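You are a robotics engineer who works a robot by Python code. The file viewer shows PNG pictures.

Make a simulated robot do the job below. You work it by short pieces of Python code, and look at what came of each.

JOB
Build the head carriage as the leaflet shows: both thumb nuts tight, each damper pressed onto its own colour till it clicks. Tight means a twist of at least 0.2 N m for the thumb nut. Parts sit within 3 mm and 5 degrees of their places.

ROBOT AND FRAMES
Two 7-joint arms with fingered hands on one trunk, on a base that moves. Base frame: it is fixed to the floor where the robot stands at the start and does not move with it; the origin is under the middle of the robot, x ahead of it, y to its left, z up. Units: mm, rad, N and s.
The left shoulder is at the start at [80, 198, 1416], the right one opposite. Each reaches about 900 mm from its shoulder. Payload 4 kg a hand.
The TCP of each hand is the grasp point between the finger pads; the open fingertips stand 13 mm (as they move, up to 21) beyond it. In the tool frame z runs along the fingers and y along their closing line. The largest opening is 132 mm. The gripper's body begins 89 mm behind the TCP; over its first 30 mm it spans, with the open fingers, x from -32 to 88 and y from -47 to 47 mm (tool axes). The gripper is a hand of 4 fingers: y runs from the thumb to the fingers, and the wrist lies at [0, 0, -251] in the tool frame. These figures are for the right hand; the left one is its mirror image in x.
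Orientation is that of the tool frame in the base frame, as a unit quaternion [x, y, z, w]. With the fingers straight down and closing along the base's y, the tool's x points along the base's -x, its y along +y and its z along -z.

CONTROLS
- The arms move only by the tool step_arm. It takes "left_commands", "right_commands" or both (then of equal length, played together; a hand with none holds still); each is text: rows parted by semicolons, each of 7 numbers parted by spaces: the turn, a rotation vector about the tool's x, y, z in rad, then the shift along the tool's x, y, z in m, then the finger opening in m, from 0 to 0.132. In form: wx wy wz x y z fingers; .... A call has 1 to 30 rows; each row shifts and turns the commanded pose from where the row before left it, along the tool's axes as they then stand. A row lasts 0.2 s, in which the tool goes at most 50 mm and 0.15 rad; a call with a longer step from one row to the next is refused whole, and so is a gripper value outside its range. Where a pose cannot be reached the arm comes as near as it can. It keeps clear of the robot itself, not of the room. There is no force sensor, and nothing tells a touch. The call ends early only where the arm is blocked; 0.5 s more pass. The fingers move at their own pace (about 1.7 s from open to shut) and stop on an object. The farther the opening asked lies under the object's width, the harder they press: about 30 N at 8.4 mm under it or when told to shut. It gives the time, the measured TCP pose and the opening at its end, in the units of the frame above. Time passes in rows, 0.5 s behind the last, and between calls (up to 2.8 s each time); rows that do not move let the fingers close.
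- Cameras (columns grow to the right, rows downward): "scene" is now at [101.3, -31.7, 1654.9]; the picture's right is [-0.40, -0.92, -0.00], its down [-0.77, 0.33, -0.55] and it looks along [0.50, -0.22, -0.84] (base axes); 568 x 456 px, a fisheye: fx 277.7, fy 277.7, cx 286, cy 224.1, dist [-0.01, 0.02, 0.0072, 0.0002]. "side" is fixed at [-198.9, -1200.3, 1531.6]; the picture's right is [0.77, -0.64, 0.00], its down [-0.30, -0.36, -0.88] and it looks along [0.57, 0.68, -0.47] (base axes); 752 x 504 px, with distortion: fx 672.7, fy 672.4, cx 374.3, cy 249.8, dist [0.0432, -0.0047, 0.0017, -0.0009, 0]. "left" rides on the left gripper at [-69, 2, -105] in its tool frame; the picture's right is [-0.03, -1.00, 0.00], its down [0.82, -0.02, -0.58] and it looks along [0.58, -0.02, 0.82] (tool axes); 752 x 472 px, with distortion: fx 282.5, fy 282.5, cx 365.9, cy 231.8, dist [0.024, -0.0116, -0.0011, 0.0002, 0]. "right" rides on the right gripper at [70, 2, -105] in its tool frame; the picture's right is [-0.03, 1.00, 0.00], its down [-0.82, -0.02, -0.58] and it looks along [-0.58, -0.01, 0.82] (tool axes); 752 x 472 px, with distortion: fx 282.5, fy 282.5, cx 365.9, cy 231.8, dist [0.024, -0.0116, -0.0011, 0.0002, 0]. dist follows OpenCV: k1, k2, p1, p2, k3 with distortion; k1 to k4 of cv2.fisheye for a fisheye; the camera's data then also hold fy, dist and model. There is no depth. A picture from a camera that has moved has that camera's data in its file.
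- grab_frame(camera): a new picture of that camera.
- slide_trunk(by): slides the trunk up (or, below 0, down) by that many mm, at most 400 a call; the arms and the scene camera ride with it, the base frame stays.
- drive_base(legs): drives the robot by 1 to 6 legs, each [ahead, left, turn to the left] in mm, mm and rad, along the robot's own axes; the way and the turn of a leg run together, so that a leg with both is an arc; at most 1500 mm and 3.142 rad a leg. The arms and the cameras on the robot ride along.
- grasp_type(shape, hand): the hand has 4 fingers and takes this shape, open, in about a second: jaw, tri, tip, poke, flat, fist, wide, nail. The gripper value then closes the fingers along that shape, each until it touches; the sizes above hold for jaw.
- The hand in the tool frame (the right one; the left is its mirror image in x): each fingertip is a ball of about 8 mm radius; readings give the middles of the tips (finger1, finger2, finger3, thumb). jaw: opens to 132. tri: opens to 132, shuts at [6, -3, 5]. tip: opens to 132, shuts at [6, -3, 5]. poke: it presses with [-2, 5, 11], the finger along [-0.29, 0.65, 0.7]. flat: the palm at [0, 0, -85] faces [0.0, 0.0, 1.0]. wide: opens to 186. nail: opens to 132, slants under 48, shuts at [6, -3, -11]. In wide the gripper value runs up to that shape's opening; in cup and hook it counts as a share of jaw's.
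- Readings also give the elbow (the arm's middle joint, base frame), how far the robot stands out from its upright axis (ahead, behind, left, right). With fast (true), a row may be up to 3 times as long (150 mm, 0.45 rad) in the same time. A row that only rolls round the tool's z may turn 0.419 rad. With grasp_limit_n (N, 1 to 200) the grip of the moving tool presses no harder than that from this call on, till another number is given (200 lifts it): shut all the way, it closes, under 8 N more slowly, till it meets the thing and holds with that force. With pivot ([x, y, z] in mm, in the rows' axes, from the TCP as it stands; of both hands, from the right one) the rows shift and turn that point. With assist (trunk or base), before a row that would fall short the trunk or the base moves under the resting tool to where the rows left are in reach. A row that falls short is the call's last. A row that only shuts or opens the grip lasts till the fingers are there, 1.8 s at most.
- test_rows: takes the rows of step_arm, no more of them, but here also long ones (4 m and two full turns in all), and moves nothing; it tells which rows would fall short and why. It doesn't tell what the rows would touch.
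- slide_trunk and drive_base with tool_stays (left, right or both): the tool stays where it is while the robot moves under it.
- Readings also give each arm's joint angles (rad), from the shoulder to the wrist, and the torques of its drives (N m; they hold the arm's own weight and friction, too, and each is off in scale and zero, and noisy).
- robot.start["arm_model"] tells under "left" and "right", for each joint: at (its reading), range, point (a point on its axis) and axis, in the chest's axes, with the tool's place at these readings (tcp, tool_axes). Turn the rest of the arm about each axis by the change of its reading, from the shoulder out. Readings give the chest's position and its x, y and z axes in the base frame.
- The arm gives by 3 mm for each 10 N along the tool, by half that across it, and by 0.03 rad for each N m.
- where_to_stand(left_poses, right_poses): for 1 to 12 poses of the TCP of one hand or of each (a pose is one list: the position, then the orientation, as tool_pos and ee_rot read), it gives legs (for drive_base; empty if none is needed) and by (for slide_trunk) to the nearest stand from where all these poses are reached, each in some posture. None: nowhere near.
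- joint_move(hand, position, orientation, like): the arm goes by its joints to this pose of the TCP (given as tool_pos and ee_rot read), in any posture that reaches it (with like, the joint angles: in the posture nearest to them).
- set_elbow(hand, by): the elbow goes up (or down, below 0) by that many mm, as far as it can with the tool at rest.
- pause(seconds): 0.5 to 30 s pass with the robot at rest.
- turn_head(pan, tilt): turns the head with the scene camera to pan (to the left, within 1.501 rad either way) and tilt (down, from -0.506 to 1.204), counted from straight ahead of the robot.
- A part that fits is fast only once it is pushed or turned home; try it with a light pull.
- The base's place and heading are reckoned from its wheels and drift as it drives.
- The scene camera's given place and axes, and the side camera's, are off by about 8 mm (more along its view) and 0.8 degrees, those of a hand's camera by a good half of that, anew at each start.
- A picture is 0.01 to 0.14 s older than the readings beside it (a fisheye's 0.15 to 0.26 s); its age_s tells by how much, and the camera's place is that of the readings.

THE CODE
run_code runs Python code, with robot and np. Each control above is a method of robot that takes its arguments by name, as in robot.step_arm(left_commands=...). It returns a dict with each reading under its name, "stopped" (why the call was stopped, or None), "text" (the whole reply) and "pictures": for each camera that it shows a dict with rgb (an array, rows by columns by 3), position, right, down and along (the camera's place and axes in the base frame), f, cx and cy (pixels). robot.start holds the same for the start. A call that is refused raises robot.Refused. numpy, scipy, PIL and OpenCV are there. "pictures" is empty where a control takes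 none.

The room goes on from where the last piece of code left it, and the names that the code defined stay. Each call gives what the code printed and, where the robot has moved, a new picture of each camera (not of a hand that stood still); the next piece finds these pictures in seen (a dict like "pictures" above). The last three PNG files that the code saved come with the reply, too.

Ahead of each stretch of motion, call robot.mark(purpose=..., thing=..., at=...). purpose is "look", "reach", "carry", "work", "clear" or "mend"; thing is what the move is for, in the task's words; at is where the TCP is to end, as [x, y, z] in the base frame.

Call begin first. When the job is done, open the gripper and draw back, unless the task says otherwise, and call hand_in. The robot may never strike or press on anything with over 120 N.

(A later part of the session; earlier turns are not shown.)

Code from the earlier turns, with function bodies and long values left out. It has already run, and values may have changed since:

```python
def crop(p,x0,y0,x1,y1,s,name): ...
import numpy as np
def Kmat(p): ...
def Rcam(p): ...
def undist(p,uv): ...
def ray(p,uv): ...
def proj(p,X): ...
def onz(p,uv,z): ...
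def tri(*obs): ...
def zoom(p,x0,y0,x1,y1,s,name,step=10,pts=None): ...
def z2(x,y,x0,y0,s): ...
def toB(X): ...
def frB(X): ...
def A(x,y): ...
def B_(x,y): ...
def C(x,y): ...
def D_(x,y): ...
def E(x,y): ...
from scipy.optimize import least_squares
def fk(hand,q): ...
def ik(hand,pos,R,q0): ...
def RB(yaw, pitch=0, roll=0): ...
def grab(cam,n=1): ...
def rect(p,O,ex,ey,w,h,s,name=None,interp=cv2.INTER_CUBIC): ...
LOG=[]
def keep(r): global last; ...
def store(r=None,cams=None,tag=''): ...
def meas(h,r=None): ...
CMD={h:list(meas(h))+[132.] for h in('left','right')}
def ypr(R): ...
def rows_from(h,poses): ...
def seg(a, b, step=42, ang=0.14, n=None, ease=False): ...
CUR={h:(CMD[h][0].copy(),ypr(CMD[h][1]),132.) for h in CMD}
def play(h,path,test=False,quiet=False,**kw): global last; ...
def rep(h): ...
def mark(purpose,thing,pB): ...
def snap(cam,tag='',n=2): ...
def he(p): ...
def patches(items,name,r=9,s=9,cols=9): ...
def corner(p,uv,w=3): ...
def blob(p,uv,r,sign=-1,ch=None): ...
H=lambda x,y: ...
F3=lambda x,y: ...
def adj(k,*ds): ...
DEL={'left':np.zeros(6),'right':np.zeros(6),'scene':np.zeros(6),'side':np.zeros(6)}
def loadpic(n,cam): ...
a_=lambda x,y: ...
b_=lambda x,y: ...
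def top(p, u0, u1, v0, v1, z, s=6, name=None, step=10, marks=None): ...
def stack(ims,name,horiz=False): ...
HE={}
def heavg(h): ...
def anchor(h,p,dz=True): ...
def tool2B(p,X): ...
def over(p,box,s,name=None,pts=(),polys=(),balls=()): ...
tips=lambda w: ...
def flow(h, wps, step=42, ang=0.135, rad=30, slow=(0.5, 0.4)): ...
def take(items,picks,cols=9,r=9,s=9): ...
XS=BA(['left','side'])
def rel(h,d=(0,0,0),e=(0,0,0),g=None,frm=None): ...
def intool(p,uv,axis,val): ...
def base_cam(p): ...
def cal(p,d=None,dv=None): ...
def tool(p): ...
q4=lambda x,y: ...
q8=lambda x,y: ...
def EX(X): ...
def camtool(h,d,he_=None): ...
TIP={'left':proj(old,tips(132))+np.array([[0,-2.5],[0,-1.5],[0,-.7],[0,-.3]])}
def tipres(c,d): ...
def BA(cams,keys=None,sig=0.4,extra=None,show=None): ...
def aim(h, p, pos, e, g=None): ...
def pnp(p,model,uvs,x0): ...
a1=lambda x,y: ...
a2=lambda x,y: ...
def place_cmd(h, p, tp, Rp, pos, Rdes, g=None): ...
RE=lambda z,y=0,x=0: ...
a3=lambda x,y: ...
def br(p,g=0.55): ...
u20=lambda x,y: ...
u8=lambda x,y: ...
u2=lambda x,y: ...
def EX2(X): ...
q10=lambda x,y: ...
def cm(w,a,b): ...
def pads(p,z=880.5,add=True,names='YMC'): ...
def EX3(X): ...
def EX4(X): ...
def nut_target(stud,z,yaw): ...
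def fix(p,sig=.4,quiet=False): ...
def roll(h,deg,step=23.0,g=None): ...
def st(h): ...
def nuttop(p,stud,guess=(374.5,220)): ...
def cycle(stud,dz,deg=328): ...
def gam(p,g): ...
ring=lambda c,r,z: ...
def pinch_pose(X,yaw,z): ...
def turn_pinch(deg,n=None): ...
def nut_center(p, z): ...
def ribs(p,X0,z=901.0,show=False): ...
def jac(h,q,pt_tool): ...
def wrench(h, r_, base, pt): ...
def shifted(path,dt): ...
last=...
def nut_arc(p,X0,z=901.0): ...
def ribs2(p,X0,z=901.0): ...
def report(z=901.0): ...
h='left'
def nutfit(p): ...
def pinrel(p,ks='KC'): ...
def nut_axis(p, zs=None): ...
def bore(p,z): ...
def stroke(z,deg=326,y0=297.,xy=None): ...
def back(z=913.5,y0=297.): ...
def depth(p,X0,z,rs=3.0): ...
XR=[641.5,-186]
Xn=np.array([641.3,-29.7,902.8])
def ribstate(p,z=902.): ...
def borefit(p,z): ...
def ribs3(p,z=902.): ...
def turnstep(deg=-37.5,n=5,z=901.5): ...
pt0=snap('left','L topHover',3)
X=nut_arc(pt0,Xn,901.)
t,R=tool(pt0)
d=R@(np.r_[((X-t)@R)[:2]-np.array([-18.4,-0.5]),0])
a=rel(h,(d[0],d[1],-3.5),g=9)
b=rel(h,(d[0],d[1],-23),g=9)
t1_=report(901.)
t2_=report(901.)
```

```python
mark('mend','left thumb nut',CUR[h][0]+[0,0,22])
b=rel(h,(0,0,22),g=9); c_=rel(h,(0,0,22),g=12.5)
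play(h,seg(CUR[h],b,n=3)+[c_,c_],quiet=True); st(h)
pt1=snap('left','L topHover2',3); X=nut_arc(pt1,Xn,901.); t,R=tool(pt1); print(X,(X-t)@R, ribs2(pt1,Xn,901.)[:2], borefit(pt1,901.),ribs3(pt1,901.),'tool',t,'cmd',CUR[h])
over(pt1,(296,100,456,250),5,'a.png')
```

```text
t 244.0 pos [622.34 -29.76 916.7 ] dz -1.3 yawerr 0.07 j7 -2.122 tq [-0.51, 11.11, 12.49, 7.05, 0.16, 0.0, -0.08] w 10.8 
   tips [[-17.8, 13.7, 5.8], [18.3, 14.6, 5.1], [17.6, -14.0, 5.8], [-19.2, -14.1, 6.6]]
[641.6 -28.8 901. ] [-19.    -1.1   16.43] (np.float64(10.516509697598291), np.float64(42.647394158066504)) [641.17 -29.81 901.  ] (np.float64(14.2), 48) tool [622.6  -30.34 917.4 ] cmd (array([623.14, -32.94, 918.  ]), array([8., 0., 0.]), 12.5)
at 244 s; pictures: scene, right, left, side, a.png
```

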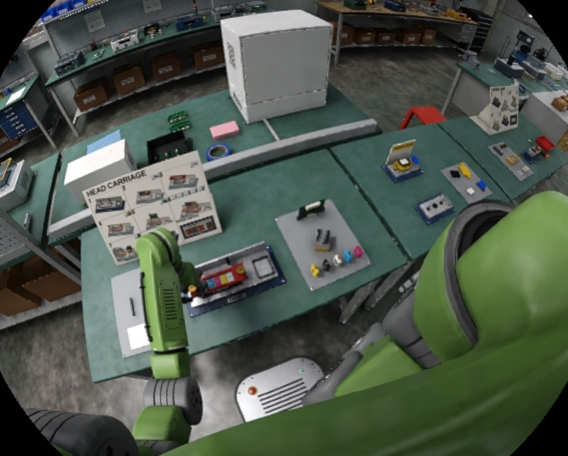

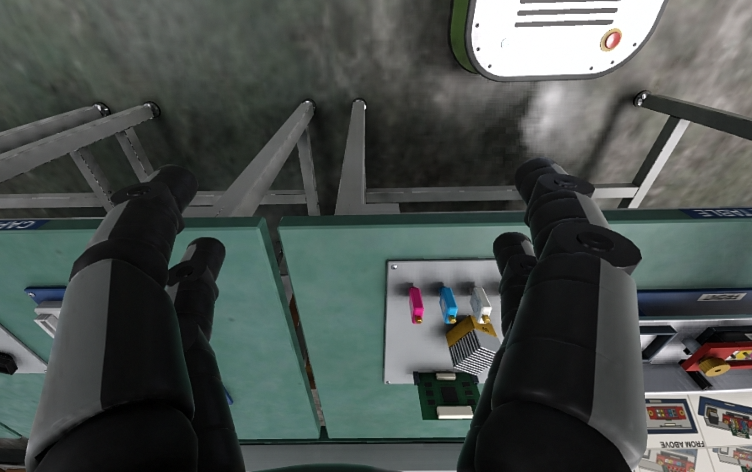

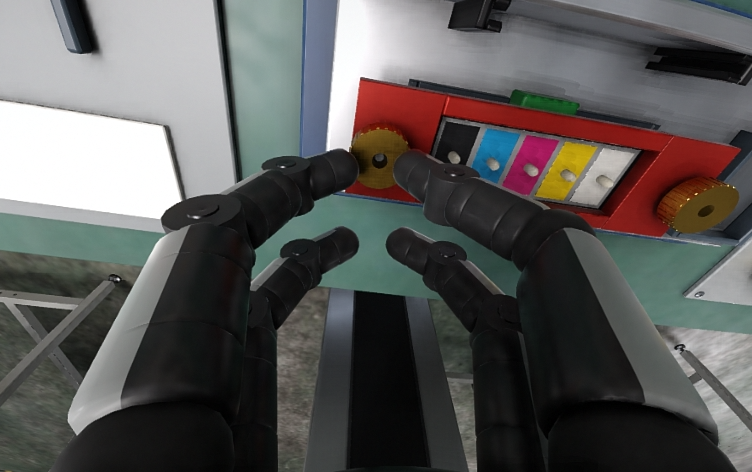

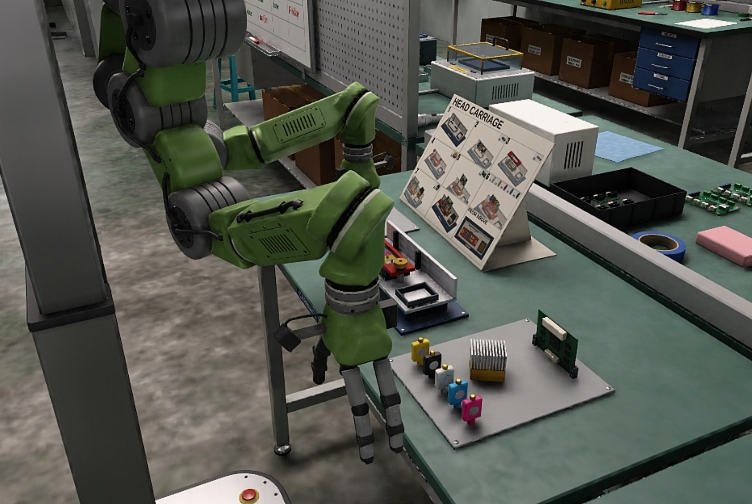

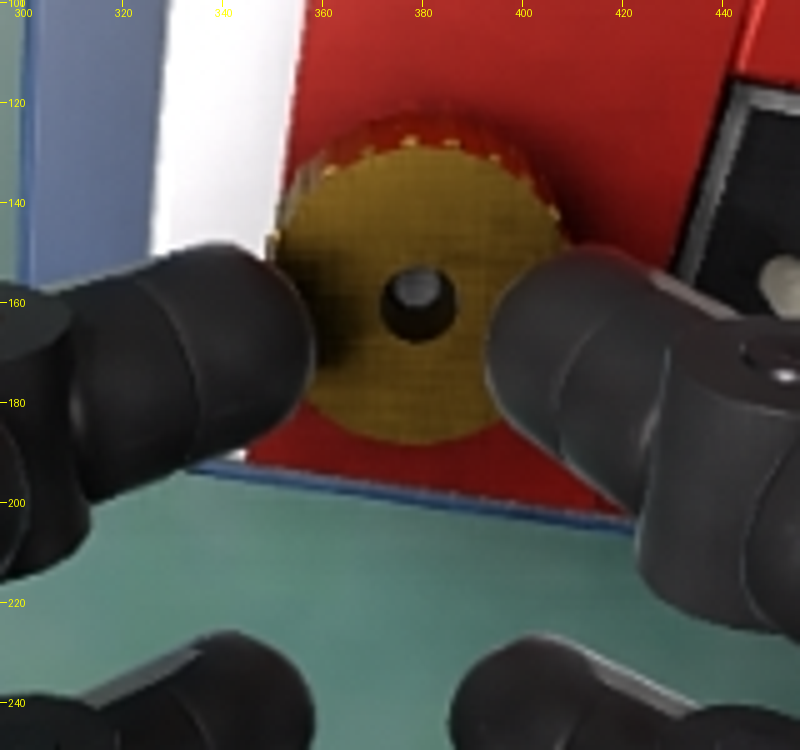

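```python
base=np.array([-0.5,11.1,12.5,7.05,0.13,0.01,-0.07])
Xb=borefit(pt1,901.); d=R@np.r_[((Xb-t)@R)[:2]-np.array([-18.4,-0.3]),0]; print(d)
a=rel(h,(d[0],d[1],-1.5)); b=rel(h,(d[0],d[1],-11))
mark('work','left thumb nut',[a[0][0],a[0][1],913.5])
play(h,[a]+seg(a,b,n=3),quiet=True); t3_=report(901.)
T=np.array(last['left_fingertips'])
if T[0,1]-T[3,1]>22 and T[0,1]-T[3,1]<33:
    play(h,seg(CUR[h],rel(h,(0,0,-10.5)),n=3),quiet=True); t4_=report(901.)
    stack([over(q,(306,110,446,220),5) for q in (t3_,t4_)],'a.png',horiz=True)
```

```text
[ 0.28 -1.72  0.  ]
t 245.3 pos [623.72 -32.6  912.2 ] dz 5.2 yawerr 0.07 j7 -2.082 tq [-1.39, 5.11, 6.43, 2.68, 0.37, 0.02, -0.09] w 12.9 
   tips [[-18.0, 14.2, 4.7], [18.3, 14.6, 5.1], [17.6, -14.0, 5.8], [-19.4, -14.0, 4.3]]
   yaw 8.1 rib 14.4 (mag 49) nut [641.58 -30.3  901.  ] in tool [-18.1    0.09  12.2 ] F [-1.15 -1.12 15.42] cw twist 0.00
t 246.2 pos [623.18 -32.12 912.6 ] dz 16.1 yawerr 0.53 j7 -2.058 tq [-1.74, -1.54, -2.13, -3.23, 0.87, -0.08, -0.14] w 14.0 
   tips [[-18.0, 14.2, 4.7], [18.3, 14.6, 5.1], [17.6, -14.0, 5.8], [-18.5, -15.4, 4.7]]
   yaw 8.5 rib 13.3 (mag 55) nut [641.15 -30.38 901.  ] in tool [-17.67  -0.5   12.56] F [-4.09 -3.66 37.52] cw twist 0.01
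at 246 s; pictures: scene, right, left, side, a.png
```

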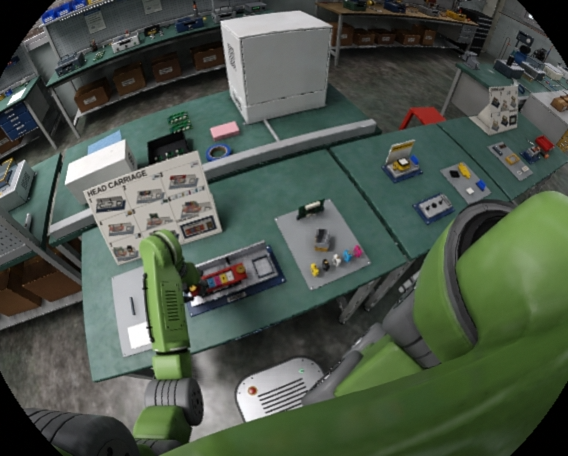

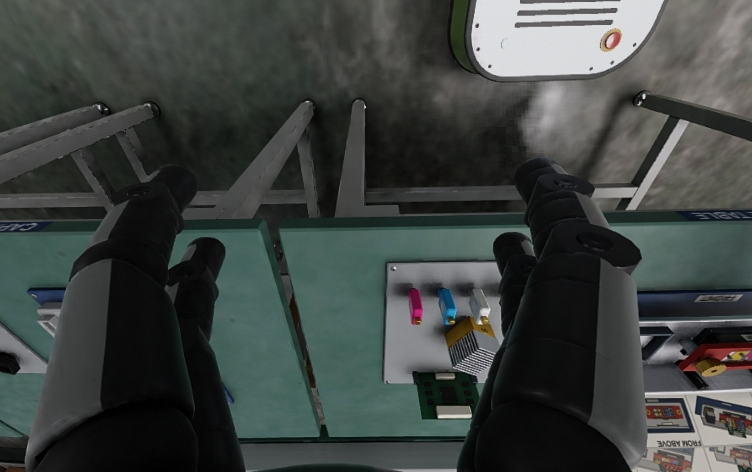

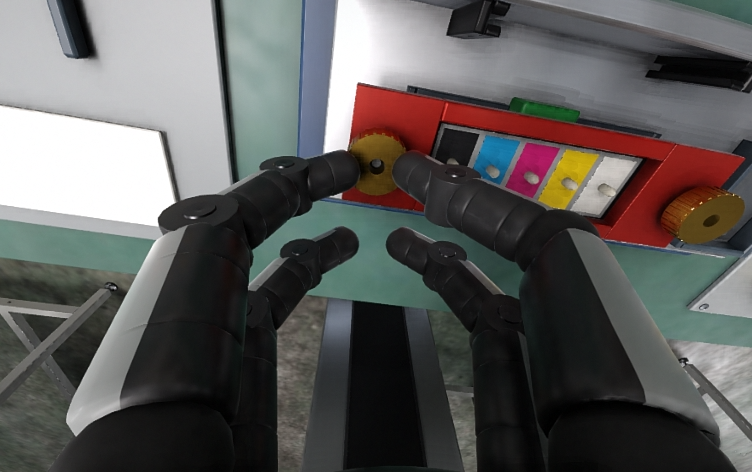

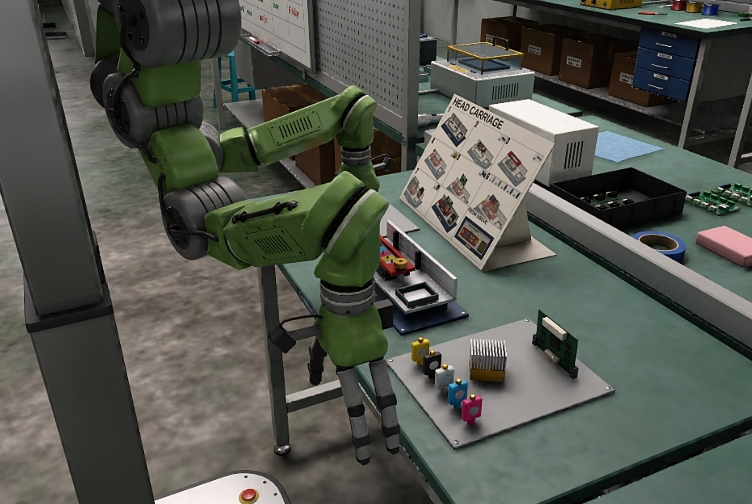

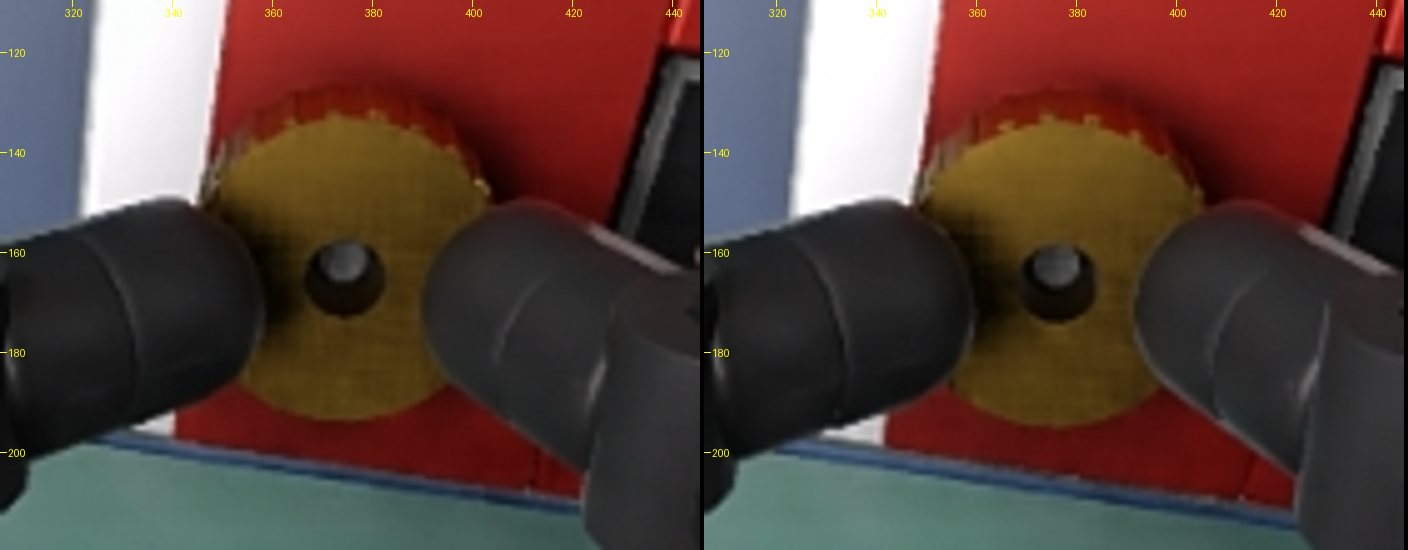

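```python
play(h,turn_pinch(-8,3),quiet=True); t5_=report(901.); print([ribs3(q,901.) for q in (pt1,t3_,t4_,t5_)])
stack([over(q,(306,110,446,220),5) for q in (t4_,t5_)],'a.png',horiz=True)
```

```text
t 247.3 pos [622.99 -29.48 914.1 ] dz 17.6 yawerr 1.17 j7 -2.189 tq [-2.49, 0.47, -1.77, -3.4, 1.03, -0.58, -0.42] w 12.0 
   tips [[-18.1, 13.4, 5.4], [18.3, 14.6, 5.1], [17.6, -14.0, 5.8], [-18.8, -14.3, 5.1]]
   yaw 1.0 rib 13.6 (mag 62) nut [640.91 -29.44 901.  ] in tool [-17.51  -0.8   13.72] F [-7.91 -4.67 39.66] cw twist 0.27
[(np.float64(14.2), 48), (np.float64(13.7), 35), (np.float64(5.7), 7), (np.float64(13.1), 45)]
at 247 s; pictures: scene, left, side, a.png
```

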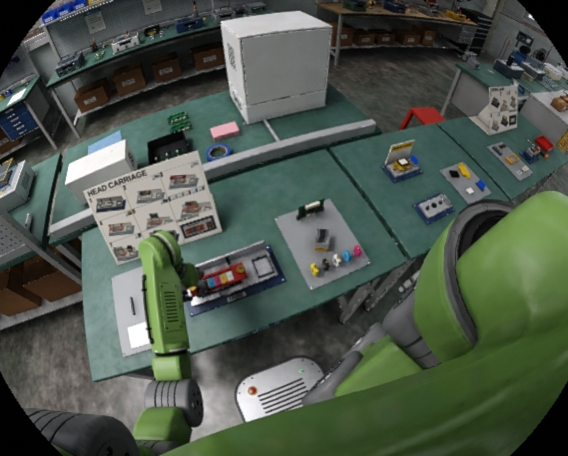

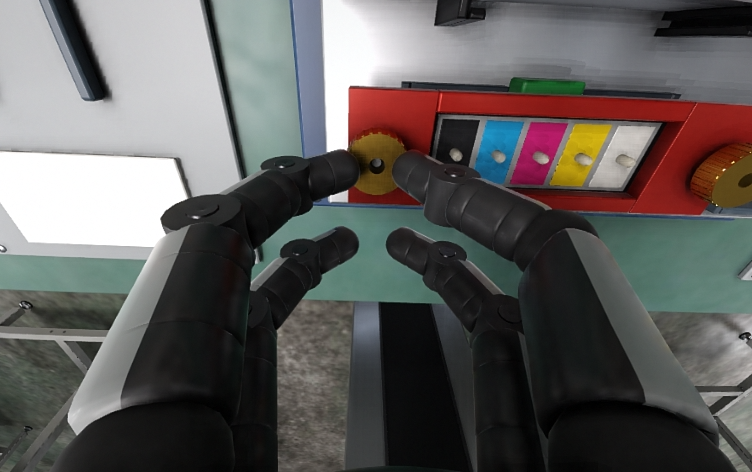

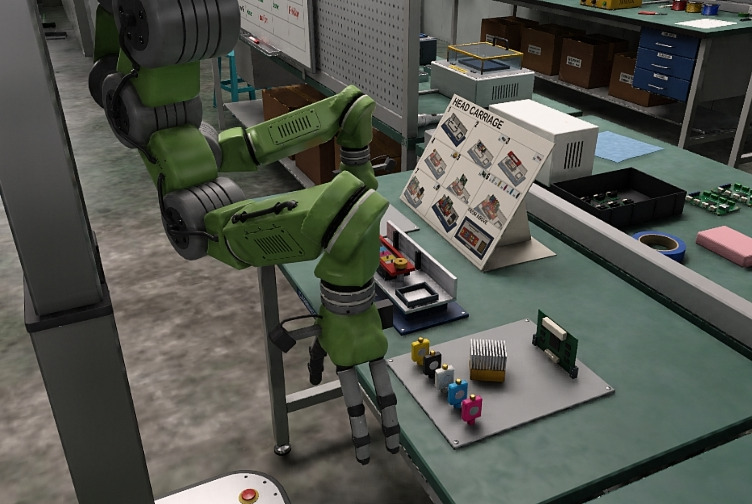

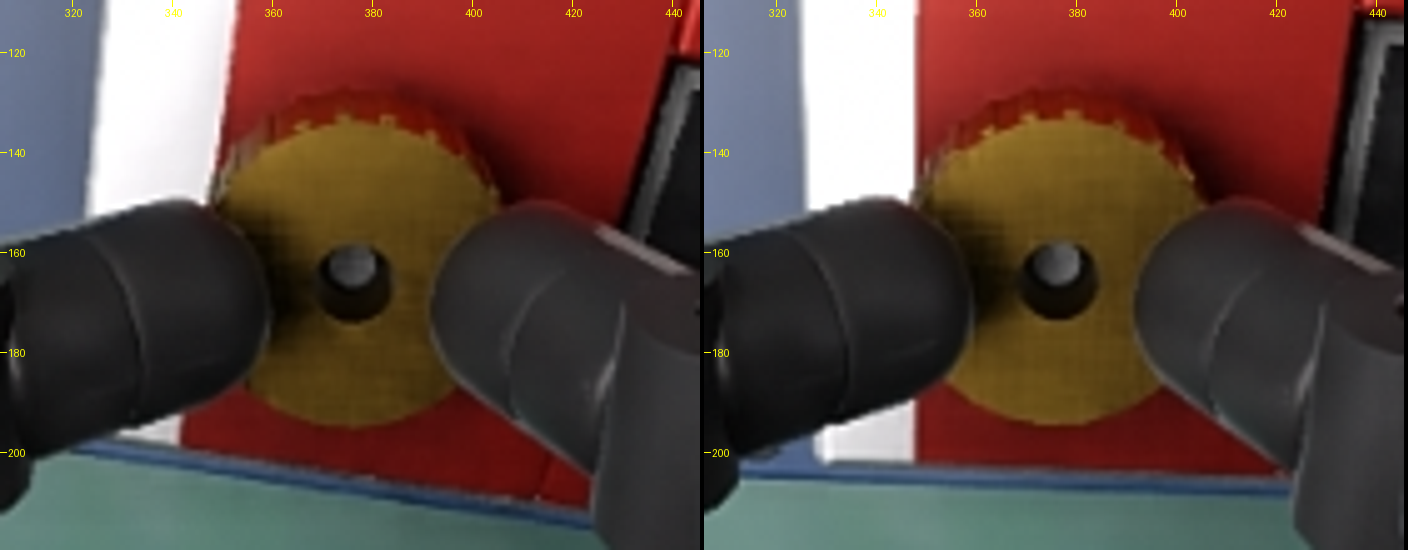

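```python
mark('clear','left thumb nut',CUR[h][0]+[0,0,45])
b=rel(h,(0,0,18)); c_=rel(h,(0,0,45),g=60)
play(h,seg(CUR[h],b,n=2)+seg(b,c_,n=2)); 
pLn=snap('left','afterLeftNut',3); print(ribs3(pLn,901.),depth(pLn,Xn,901),depth(LOG[77],XR,901),depth(t5_,Xn,901))
Rr=snap('right','rest2',3); sd1=snap('side','rest2',3); sc1=snap('scene','rest2',3)
print(TIP); print(DEL)
```

```text
t 248.6 left pos [622.98 -30.21 940.2 ] ypr [0.13 0.31 0.27] err [-0.27  1.95 -1.3 ] rot [ 0.27 -0.31  0.13] w 59.8 
   q [-0.222, -0.272, 0.792, 1.417, 2.147, 2.508, -2.34] tq [-0.3, 10.57, 13.86, 6.56, 0.1, 0.03, -0.1]
(np.float64(13.5), 33) (np.float64(8.1), 117, np.float64(3.29)) (np.float64(6.95), 60, np.float64(3.24)) (np.float64(4.25), 35, np.float64(4.91))
{'left': array([[563.88, 174.04],
       [182.69, 166.48],
       [530.37, 247.77],
       [210.59, 241.79]])}
{'left': array([-2.86,  2.15,  8.59, -1.66, -1.36,  1.91]), 'right': array([0., 0., 0., 0., 0., 0.]), 'scene': array([0., 0., 0., 0., 0., 0.]), 'side': array([-6.  , -3.52,  4.65, -0.99, -0.71,  6.15])}
at 249 s; pictures: scene, right, left, side
```

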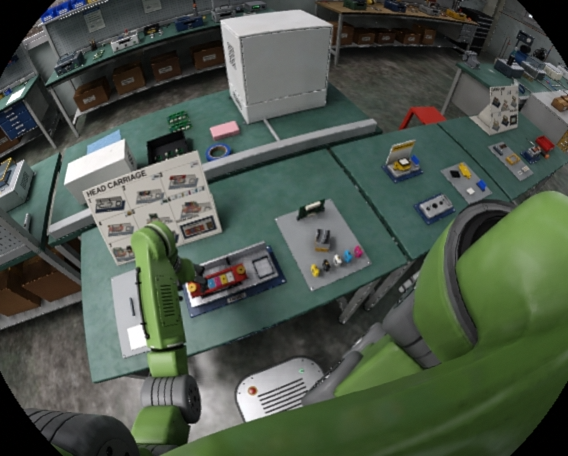

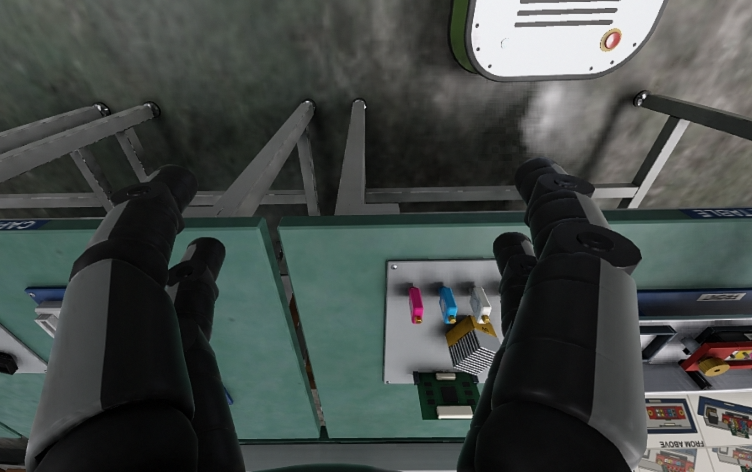

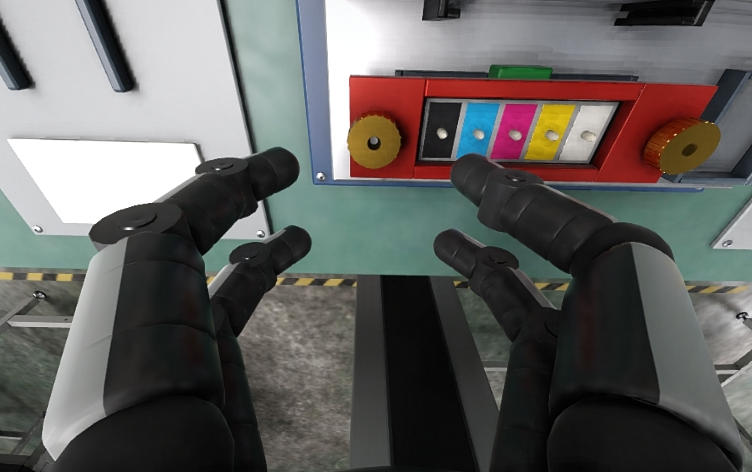

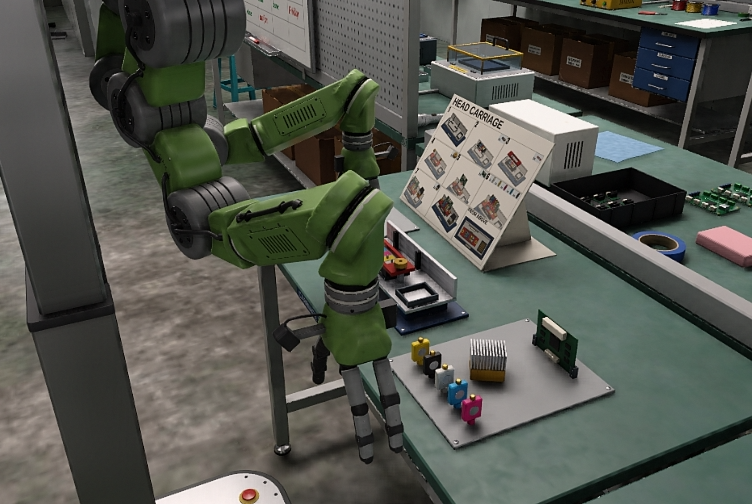

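```python
heavg('right'); print(HE['right'])
print([ (p.get('id'),p.get('tag')) for p in LOG if p['cam']=='right'])
g_=gam(Rr,.55)
T=tips(132); print(proj(cal(Rr),tool2B(Rr,T)))
bl=[(tool2B(Rr,t_),8) for t_ in T]
stack([over(g_,(140,150,240,280),7,balls=bl),over(g_,(480,145,580,275),7,balls=bl)],'a.png',horiz=True)
over(Rr,(370,240,752,440),4,'b.png',pts=[XS[k] for k in ('matRFL','matRBL','blueFR','blueBR','pkFL','pkBL','lblL','lblR','frFR')]+[[641,-186,901]])
```

```text
right 4 [  69.41    0.93 -104.66] [1.03 0.92 0.4 ]
(array([  69.41,    0.93, -104.66]), array([[-0.03, -0.82, -0.58],
       [ 1.  , -0.02, -0.01],
       [-0.  , -0.58,  0.82]]))
[(2, 'rest'), (54, 'blocked'), (122, 'rest2')]
[[219.49 250.88]
 [519.78 244.62]
 [191.51 184.69]
 [545.12 176.06]]
at 249 s; pictures: a.png, b.png
```

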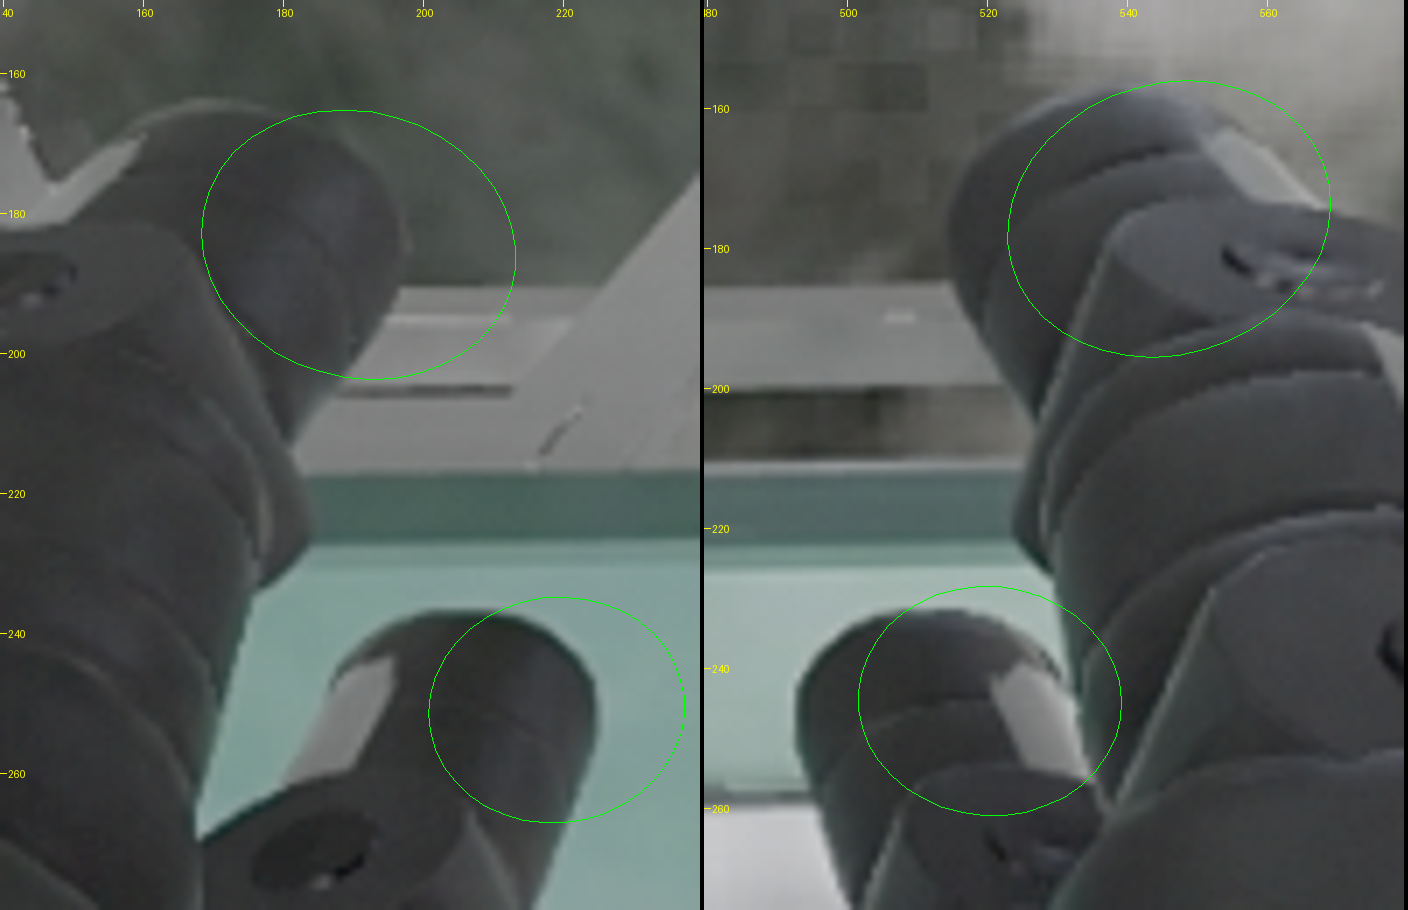

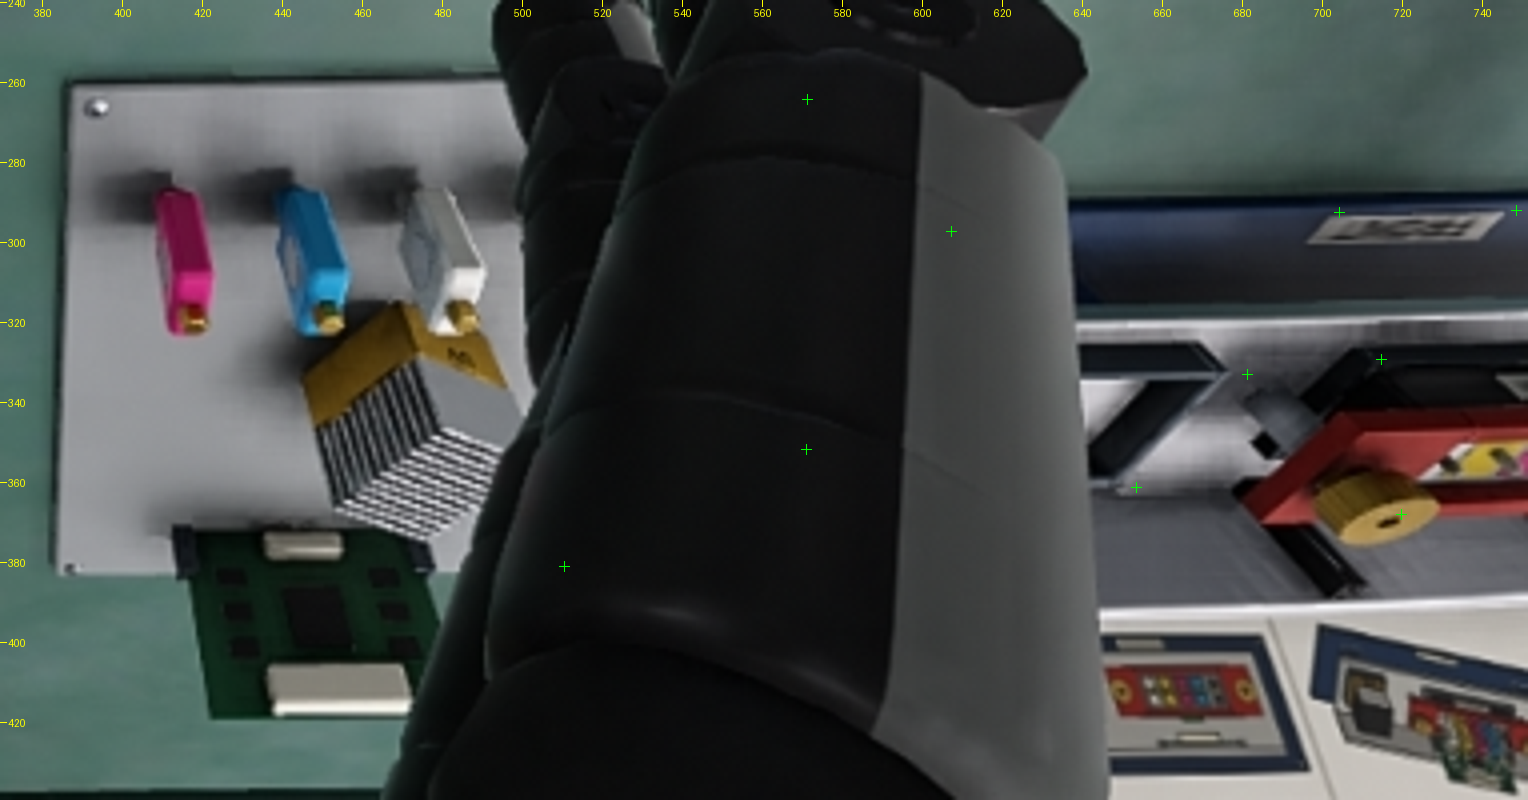

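```python
TIP['right']=np.array([[219.5-12.8,250.9+1.7],[519.8-8.9,244.6+3.2],[191.5-16.2,184.7-0.7],[545.1-8.4,176.1+1.0]])
r=least_squares(lambda d:np.r_[tipres('right',d),d/np.array([3,3,6,6,6,6])],np.zeros(6)); print(r.x,r.fun[:8]*1.2); DEL['right']=r.x
def play2(pl,pr,**kw):
    global last
    n=max(len(pl),len(pr)); pl=pl+[pl[-1]]*(n-len(pl)); pr=pr+[pr[-1]]*(n-len(pr)); args={}
    for hh,pp in(('left',pl),('right',pr)): args[hh+'_commands']=rows_from(hh,[(p,RB(*e),g) for p,e,g in pp])
    r=robot.step_arm(**args,**kw); last=r
    for hh,pp in(('left',pl),('right',pr)):
        CMD[hh]=[np.array(pp[-1][0],float),RB(*pp[-1][1]),pp[-1][2]]; CUR[hh]=(np.array(pp[-1][0],float),np.array(pp[-1][1],float),pp[-1][2]); rep(hh)
    if r['stopped']: print('STOPPED',r['stopped'])
    return r
anchor('right',Rr); anchor('left',pLn)
pl=flow('left',[((628,20,958),(30,0,0),132),((640,125,960),(90,0,0),132)],ang=.148)
pr=flow('right',[((530,-535,972),(35,0,0),132)])
print(len(pl),len(pr)); play('left',pl,test=True); play('right',pr,test=True)
```

```text
[ 4.55 -0.66  2.4   0.66  3.28 -3.52] [-0.5  -0.38  0.8  -0.91  0.32  0.68 -0.28  0.37]
anchor shift [-3.62  3.92  1.85] [ 0.02  0.03 -0.23]
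anchor shift [-0.35  1.58 -0.74] [0.14 0.27 0.17]
12 6
every row is in reach
left fingertips at the last pose, as now bent (base frame): [[619.0, -17.0, 955.0], [610.0, -52.0, 955.0], [683.0, -71.0, 955.0], [692.0, -36.0, 955.0]]
every row is in reach
right fingertips at the last pose, as now bent (base frame): [[333.0, -590.0, 967.0], [366.0, -577.0, 967.0], [417.0, -716.0, 967.0], [383.0, -729.0, 967.0]]
at 249 s; pictures: scene, side
```

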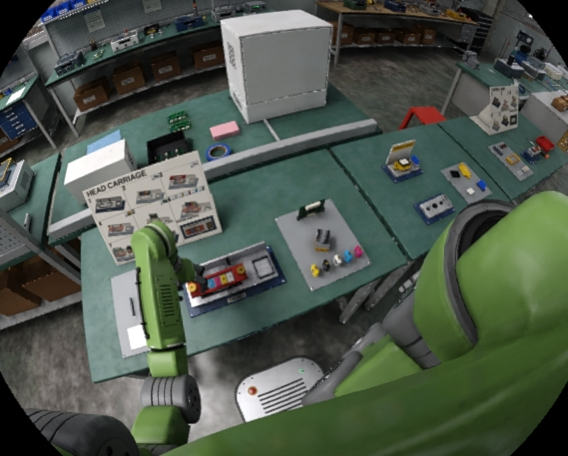

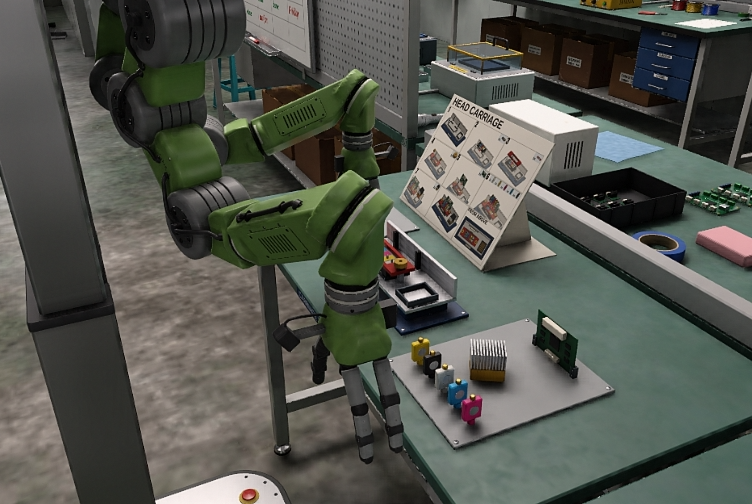

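```python
mark('reach','board',[530,-535,972])
pr=flow('right',[((530,-535,972),(45,0,0),132)],step=24,ang=.08); print(len(pr))
play2(pl,pr)
RA=snap('right','wayA',3); Lp=snap('left','parked',3)
over(RA,(150,100,620,420),3,'a.png',pts=[XS[k] for k in ('matRFL','matRBL','blueFR','blueBR','pkFL','pkBL')])
```

```text
12
t 251.6 left pos [640.95 126.53 959.7 ] ypr [89.84 -0.19 -0.43] err [ 0.95  1.53 -0.3 ] rot [-0.43  0.19 -0.16] w 131.1 
   q [0.199, -0.14, 0.663, 1.466, 2.042, 2.649, -1.304] tq [-0.82, 12.88, 12.99, 6.7, 0.0, 0.01, -0.07]
t 251.6 right pos [ 530.39 -534.67  972.1 ] ypr [44.75 -0.06  0.1 ] err [0.39 0.33 0.1 ] rot [ 0.1   0.06 -0.25] w 132.0 
   q [0.621, -0.518, 1.04, 1.442, 2.1, 2.576, -0.874] tq [0.12, 5.62, 12.3, 7.42, 0.11, 0.01, 0.05]
at 252 s; pictures: scene, right, left, side, a.png
```

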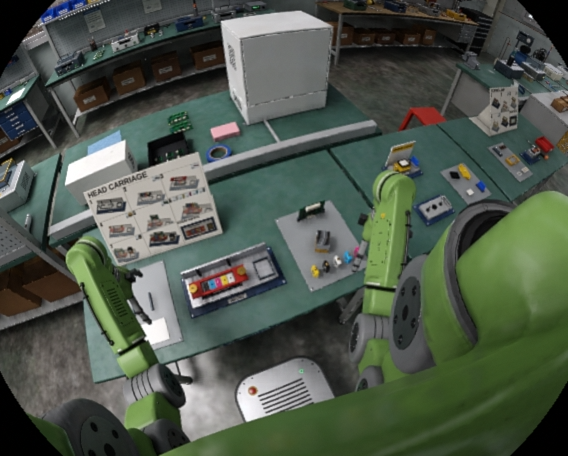

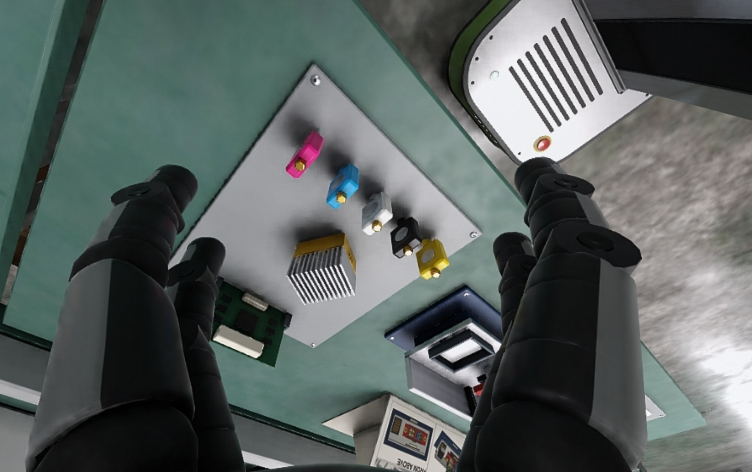

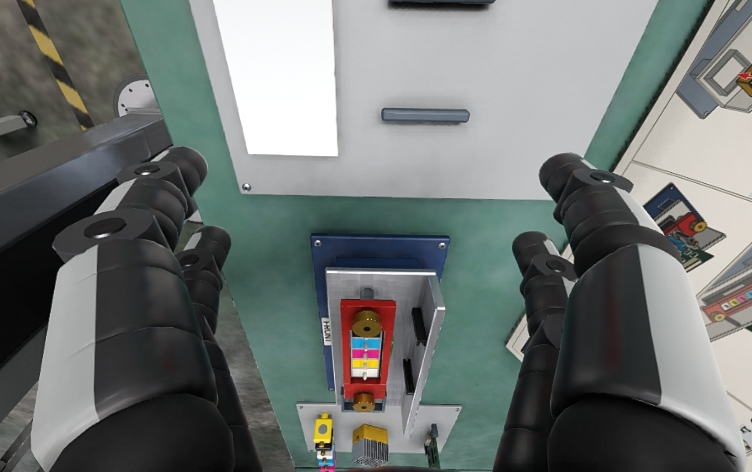

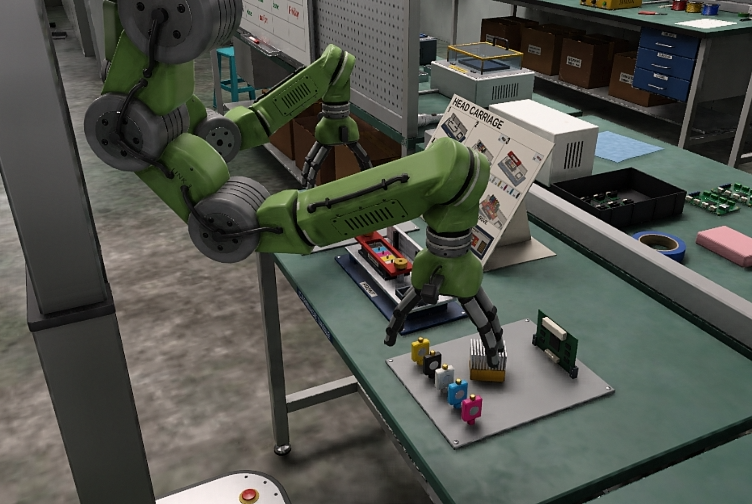

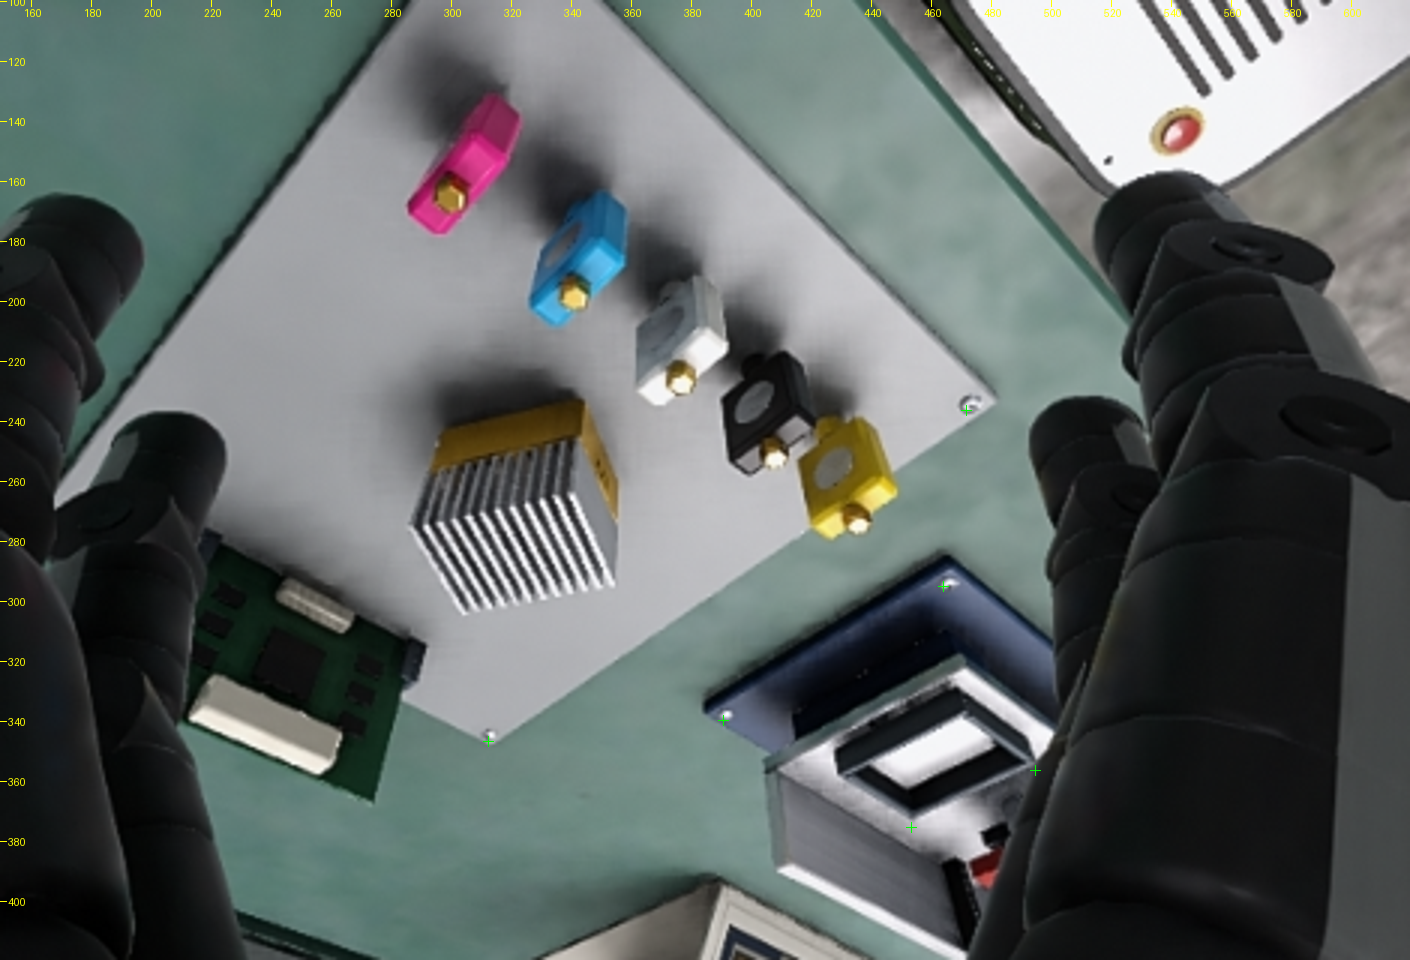

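```python
h='right'
mark('reach','board',[765,-490,955])
play(h,flow(h,[((765,-490,955),(90,0,0),132)]))
RB_=snap('right','wayB',3)
over(RB_,(200,60,560,400),3,'a.png',pts=[XS[k] for k in ('matRFL','matRBL','blueFR','blueBR','pkFL','pkBL')])
```

```text
t 254.0 right pos [ 765.99 -489.05  954.7 ] ypr [89.84  0.07  0.09] err [ 0.99  0.95 -0.3 ] rot [ 0.09 -0.07 -0.16] w 132.0 
   q [0.283, 0.342, 0.606, 0.808, 2.377, 2.18, -1.044] tq [-0.02, 14.32, 15.09, 7.96, -0.04, 0.03, 0.01]
at 254 s; pictures: scene, right, side, a.png
```

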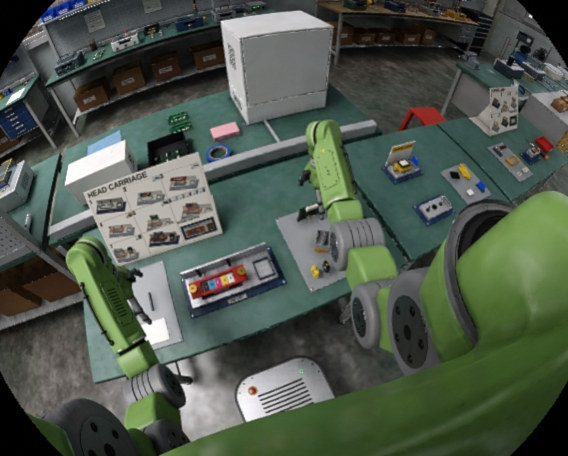

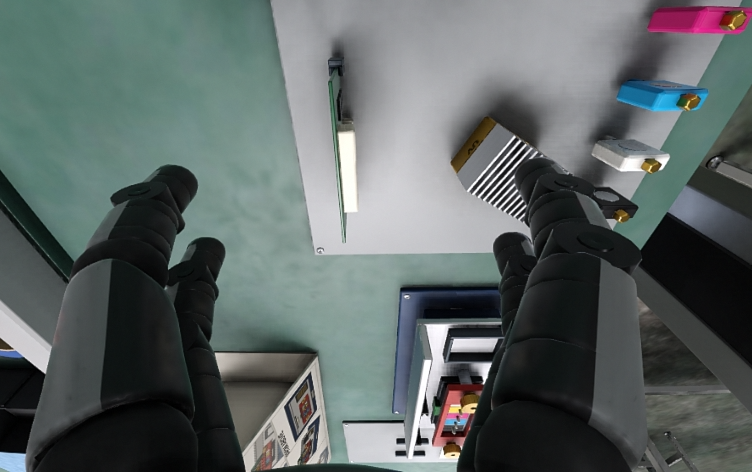

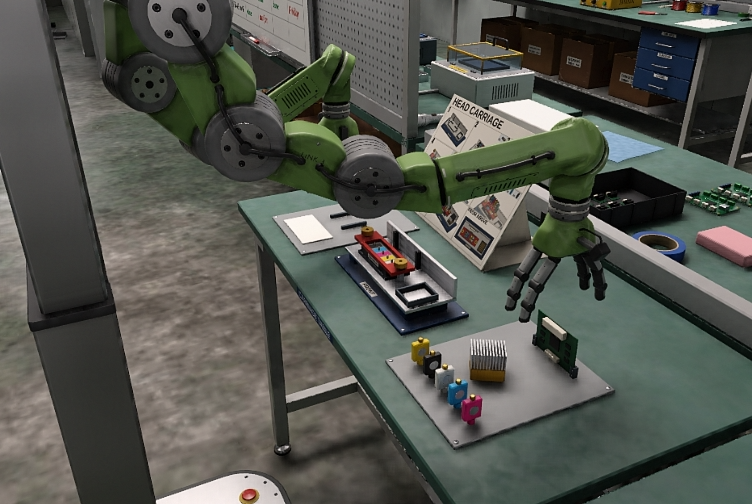

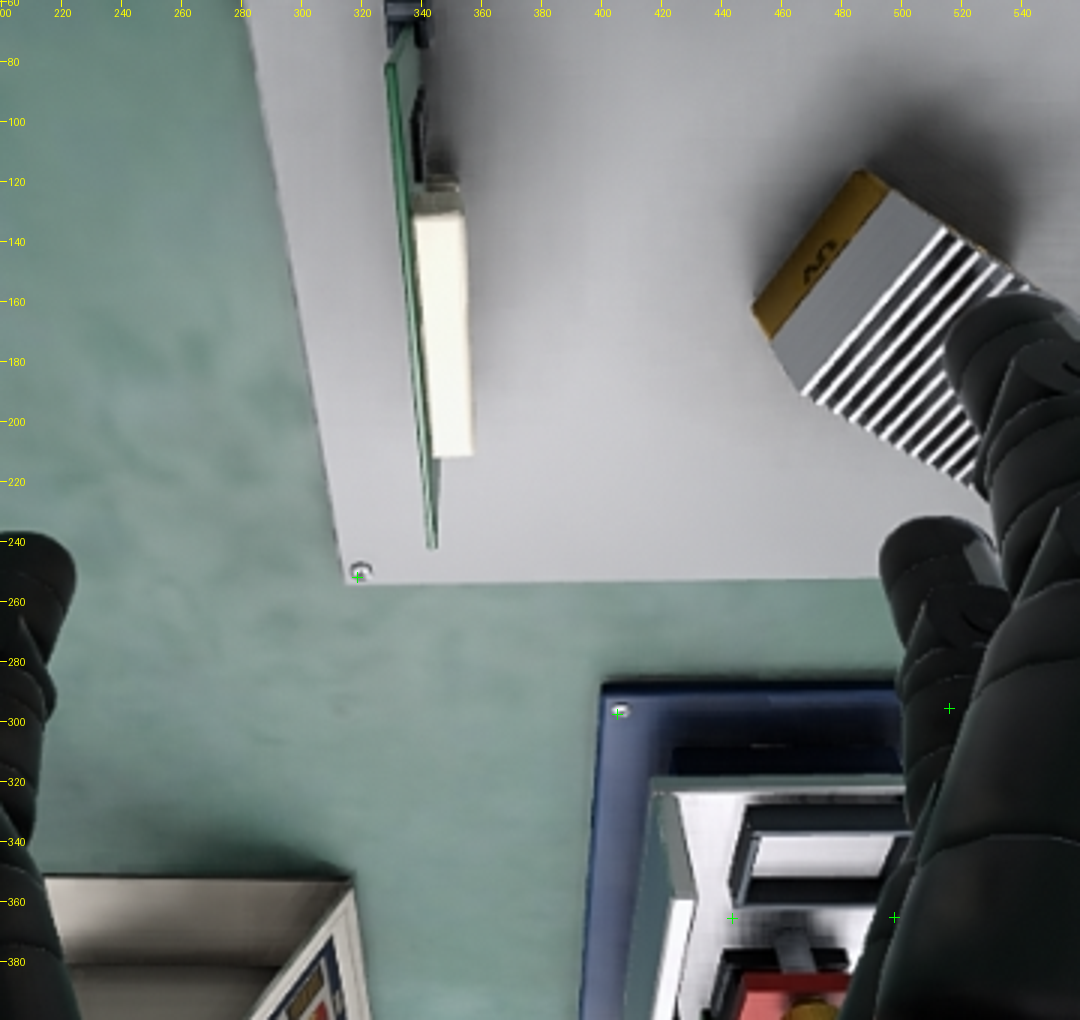

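```python
G={'matRFL':XS['matRFL'],'matRBL':XS['matRBL'],'blueFR':XS['blueFR'],'blueBR':XS['blueBR'],'blueBL':XS['blueBL'],'blueFL':XS['blueFL'],'pkFL':XS['pkFL'],'pkBL':XS['pkBL'],'matLFR':XS['matLFR']}
G['matRFR']=tri((cal(RA),(316,80)),(cal(Rr),(393.5,266)))[0]
G['matRBR']=np.array([813.7,G['matRFR'][1],825.4])
for k,a,b in (('nM',(299.5,165.5),(736,20)),('nC',(341,198),(690,102)),('nW',(376.5,226.5),(652,166)),('nK',(408,252),(622,216))): G[k]=tri((cal(RA),a),(cal(RB_),b))[0]
G['nY']=onz(cal(RA),(435.5,274),G['nK'][2])
G['bTL']=tri((cal(RA),(274,366.5)),(cal(RB_),(344.5,242)))[0]; G['bTR']=tri((cal(Rr),(422,419)),(cal(RB_),(330.5,81)))[0]
for k in G: print(k,G[k])
V={RA['id']:['matRFL','matRBL','matRFR','blueFR','blueBR','pkFL','pkBL','nM','nC','nW','nK','nY','bTL'],RB_['id']:['matRBL','blueBR','blueBL','pkBL','nM','nC','nW','nK','bTL','bTR'],Rr['id']:['matRFR','matRBR','nM','nC','nW','bTR','pkFL'],Lp['id']:['matLFR','blueFL','blueBL','matRFL','matRBL','nY']}
items=[(k,LOG[i],tuple(proj(cal(LOG[i]),G[k])[0])) for i in V for k in V[i]]
patches(items,'a.png',r=9,s=9,cols=9)
```

```text
matRFL [ 529.99 -369.47  825.28]
matRBL [ 813.68 -369.45  825.38]
blueFR [ 589.46 -300.02  827.39]
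blueBR [ 718.61 -298.7   827.39]
blueBL [719.11   8.51 827.39]
blueFL [589.86   9.62 827.43]
pkFL [ 609.66 -227.47  870.91]
pkBL [ 673.82 -227.31  870.95]
matLFR [529.88  70.44 825.46]
matRFR [ 527.49 -584.68  823.32]
matRBR [ 813.7  -584.68  825.4 ]
nM [ 569.39 -558.44  875.74]
nC [ 569.28 -518.49  874.81]
nW [ 569.49 -478.54  874.39]
nK [ 569.59 -438.51  874.38]
nY [ 569.73 -397.98  874.38]
bTL [ 777.43 -437.76  897.47]
bTR [ 777.68 -538.1   897.32]
at 254 s; pictures: a.png
```

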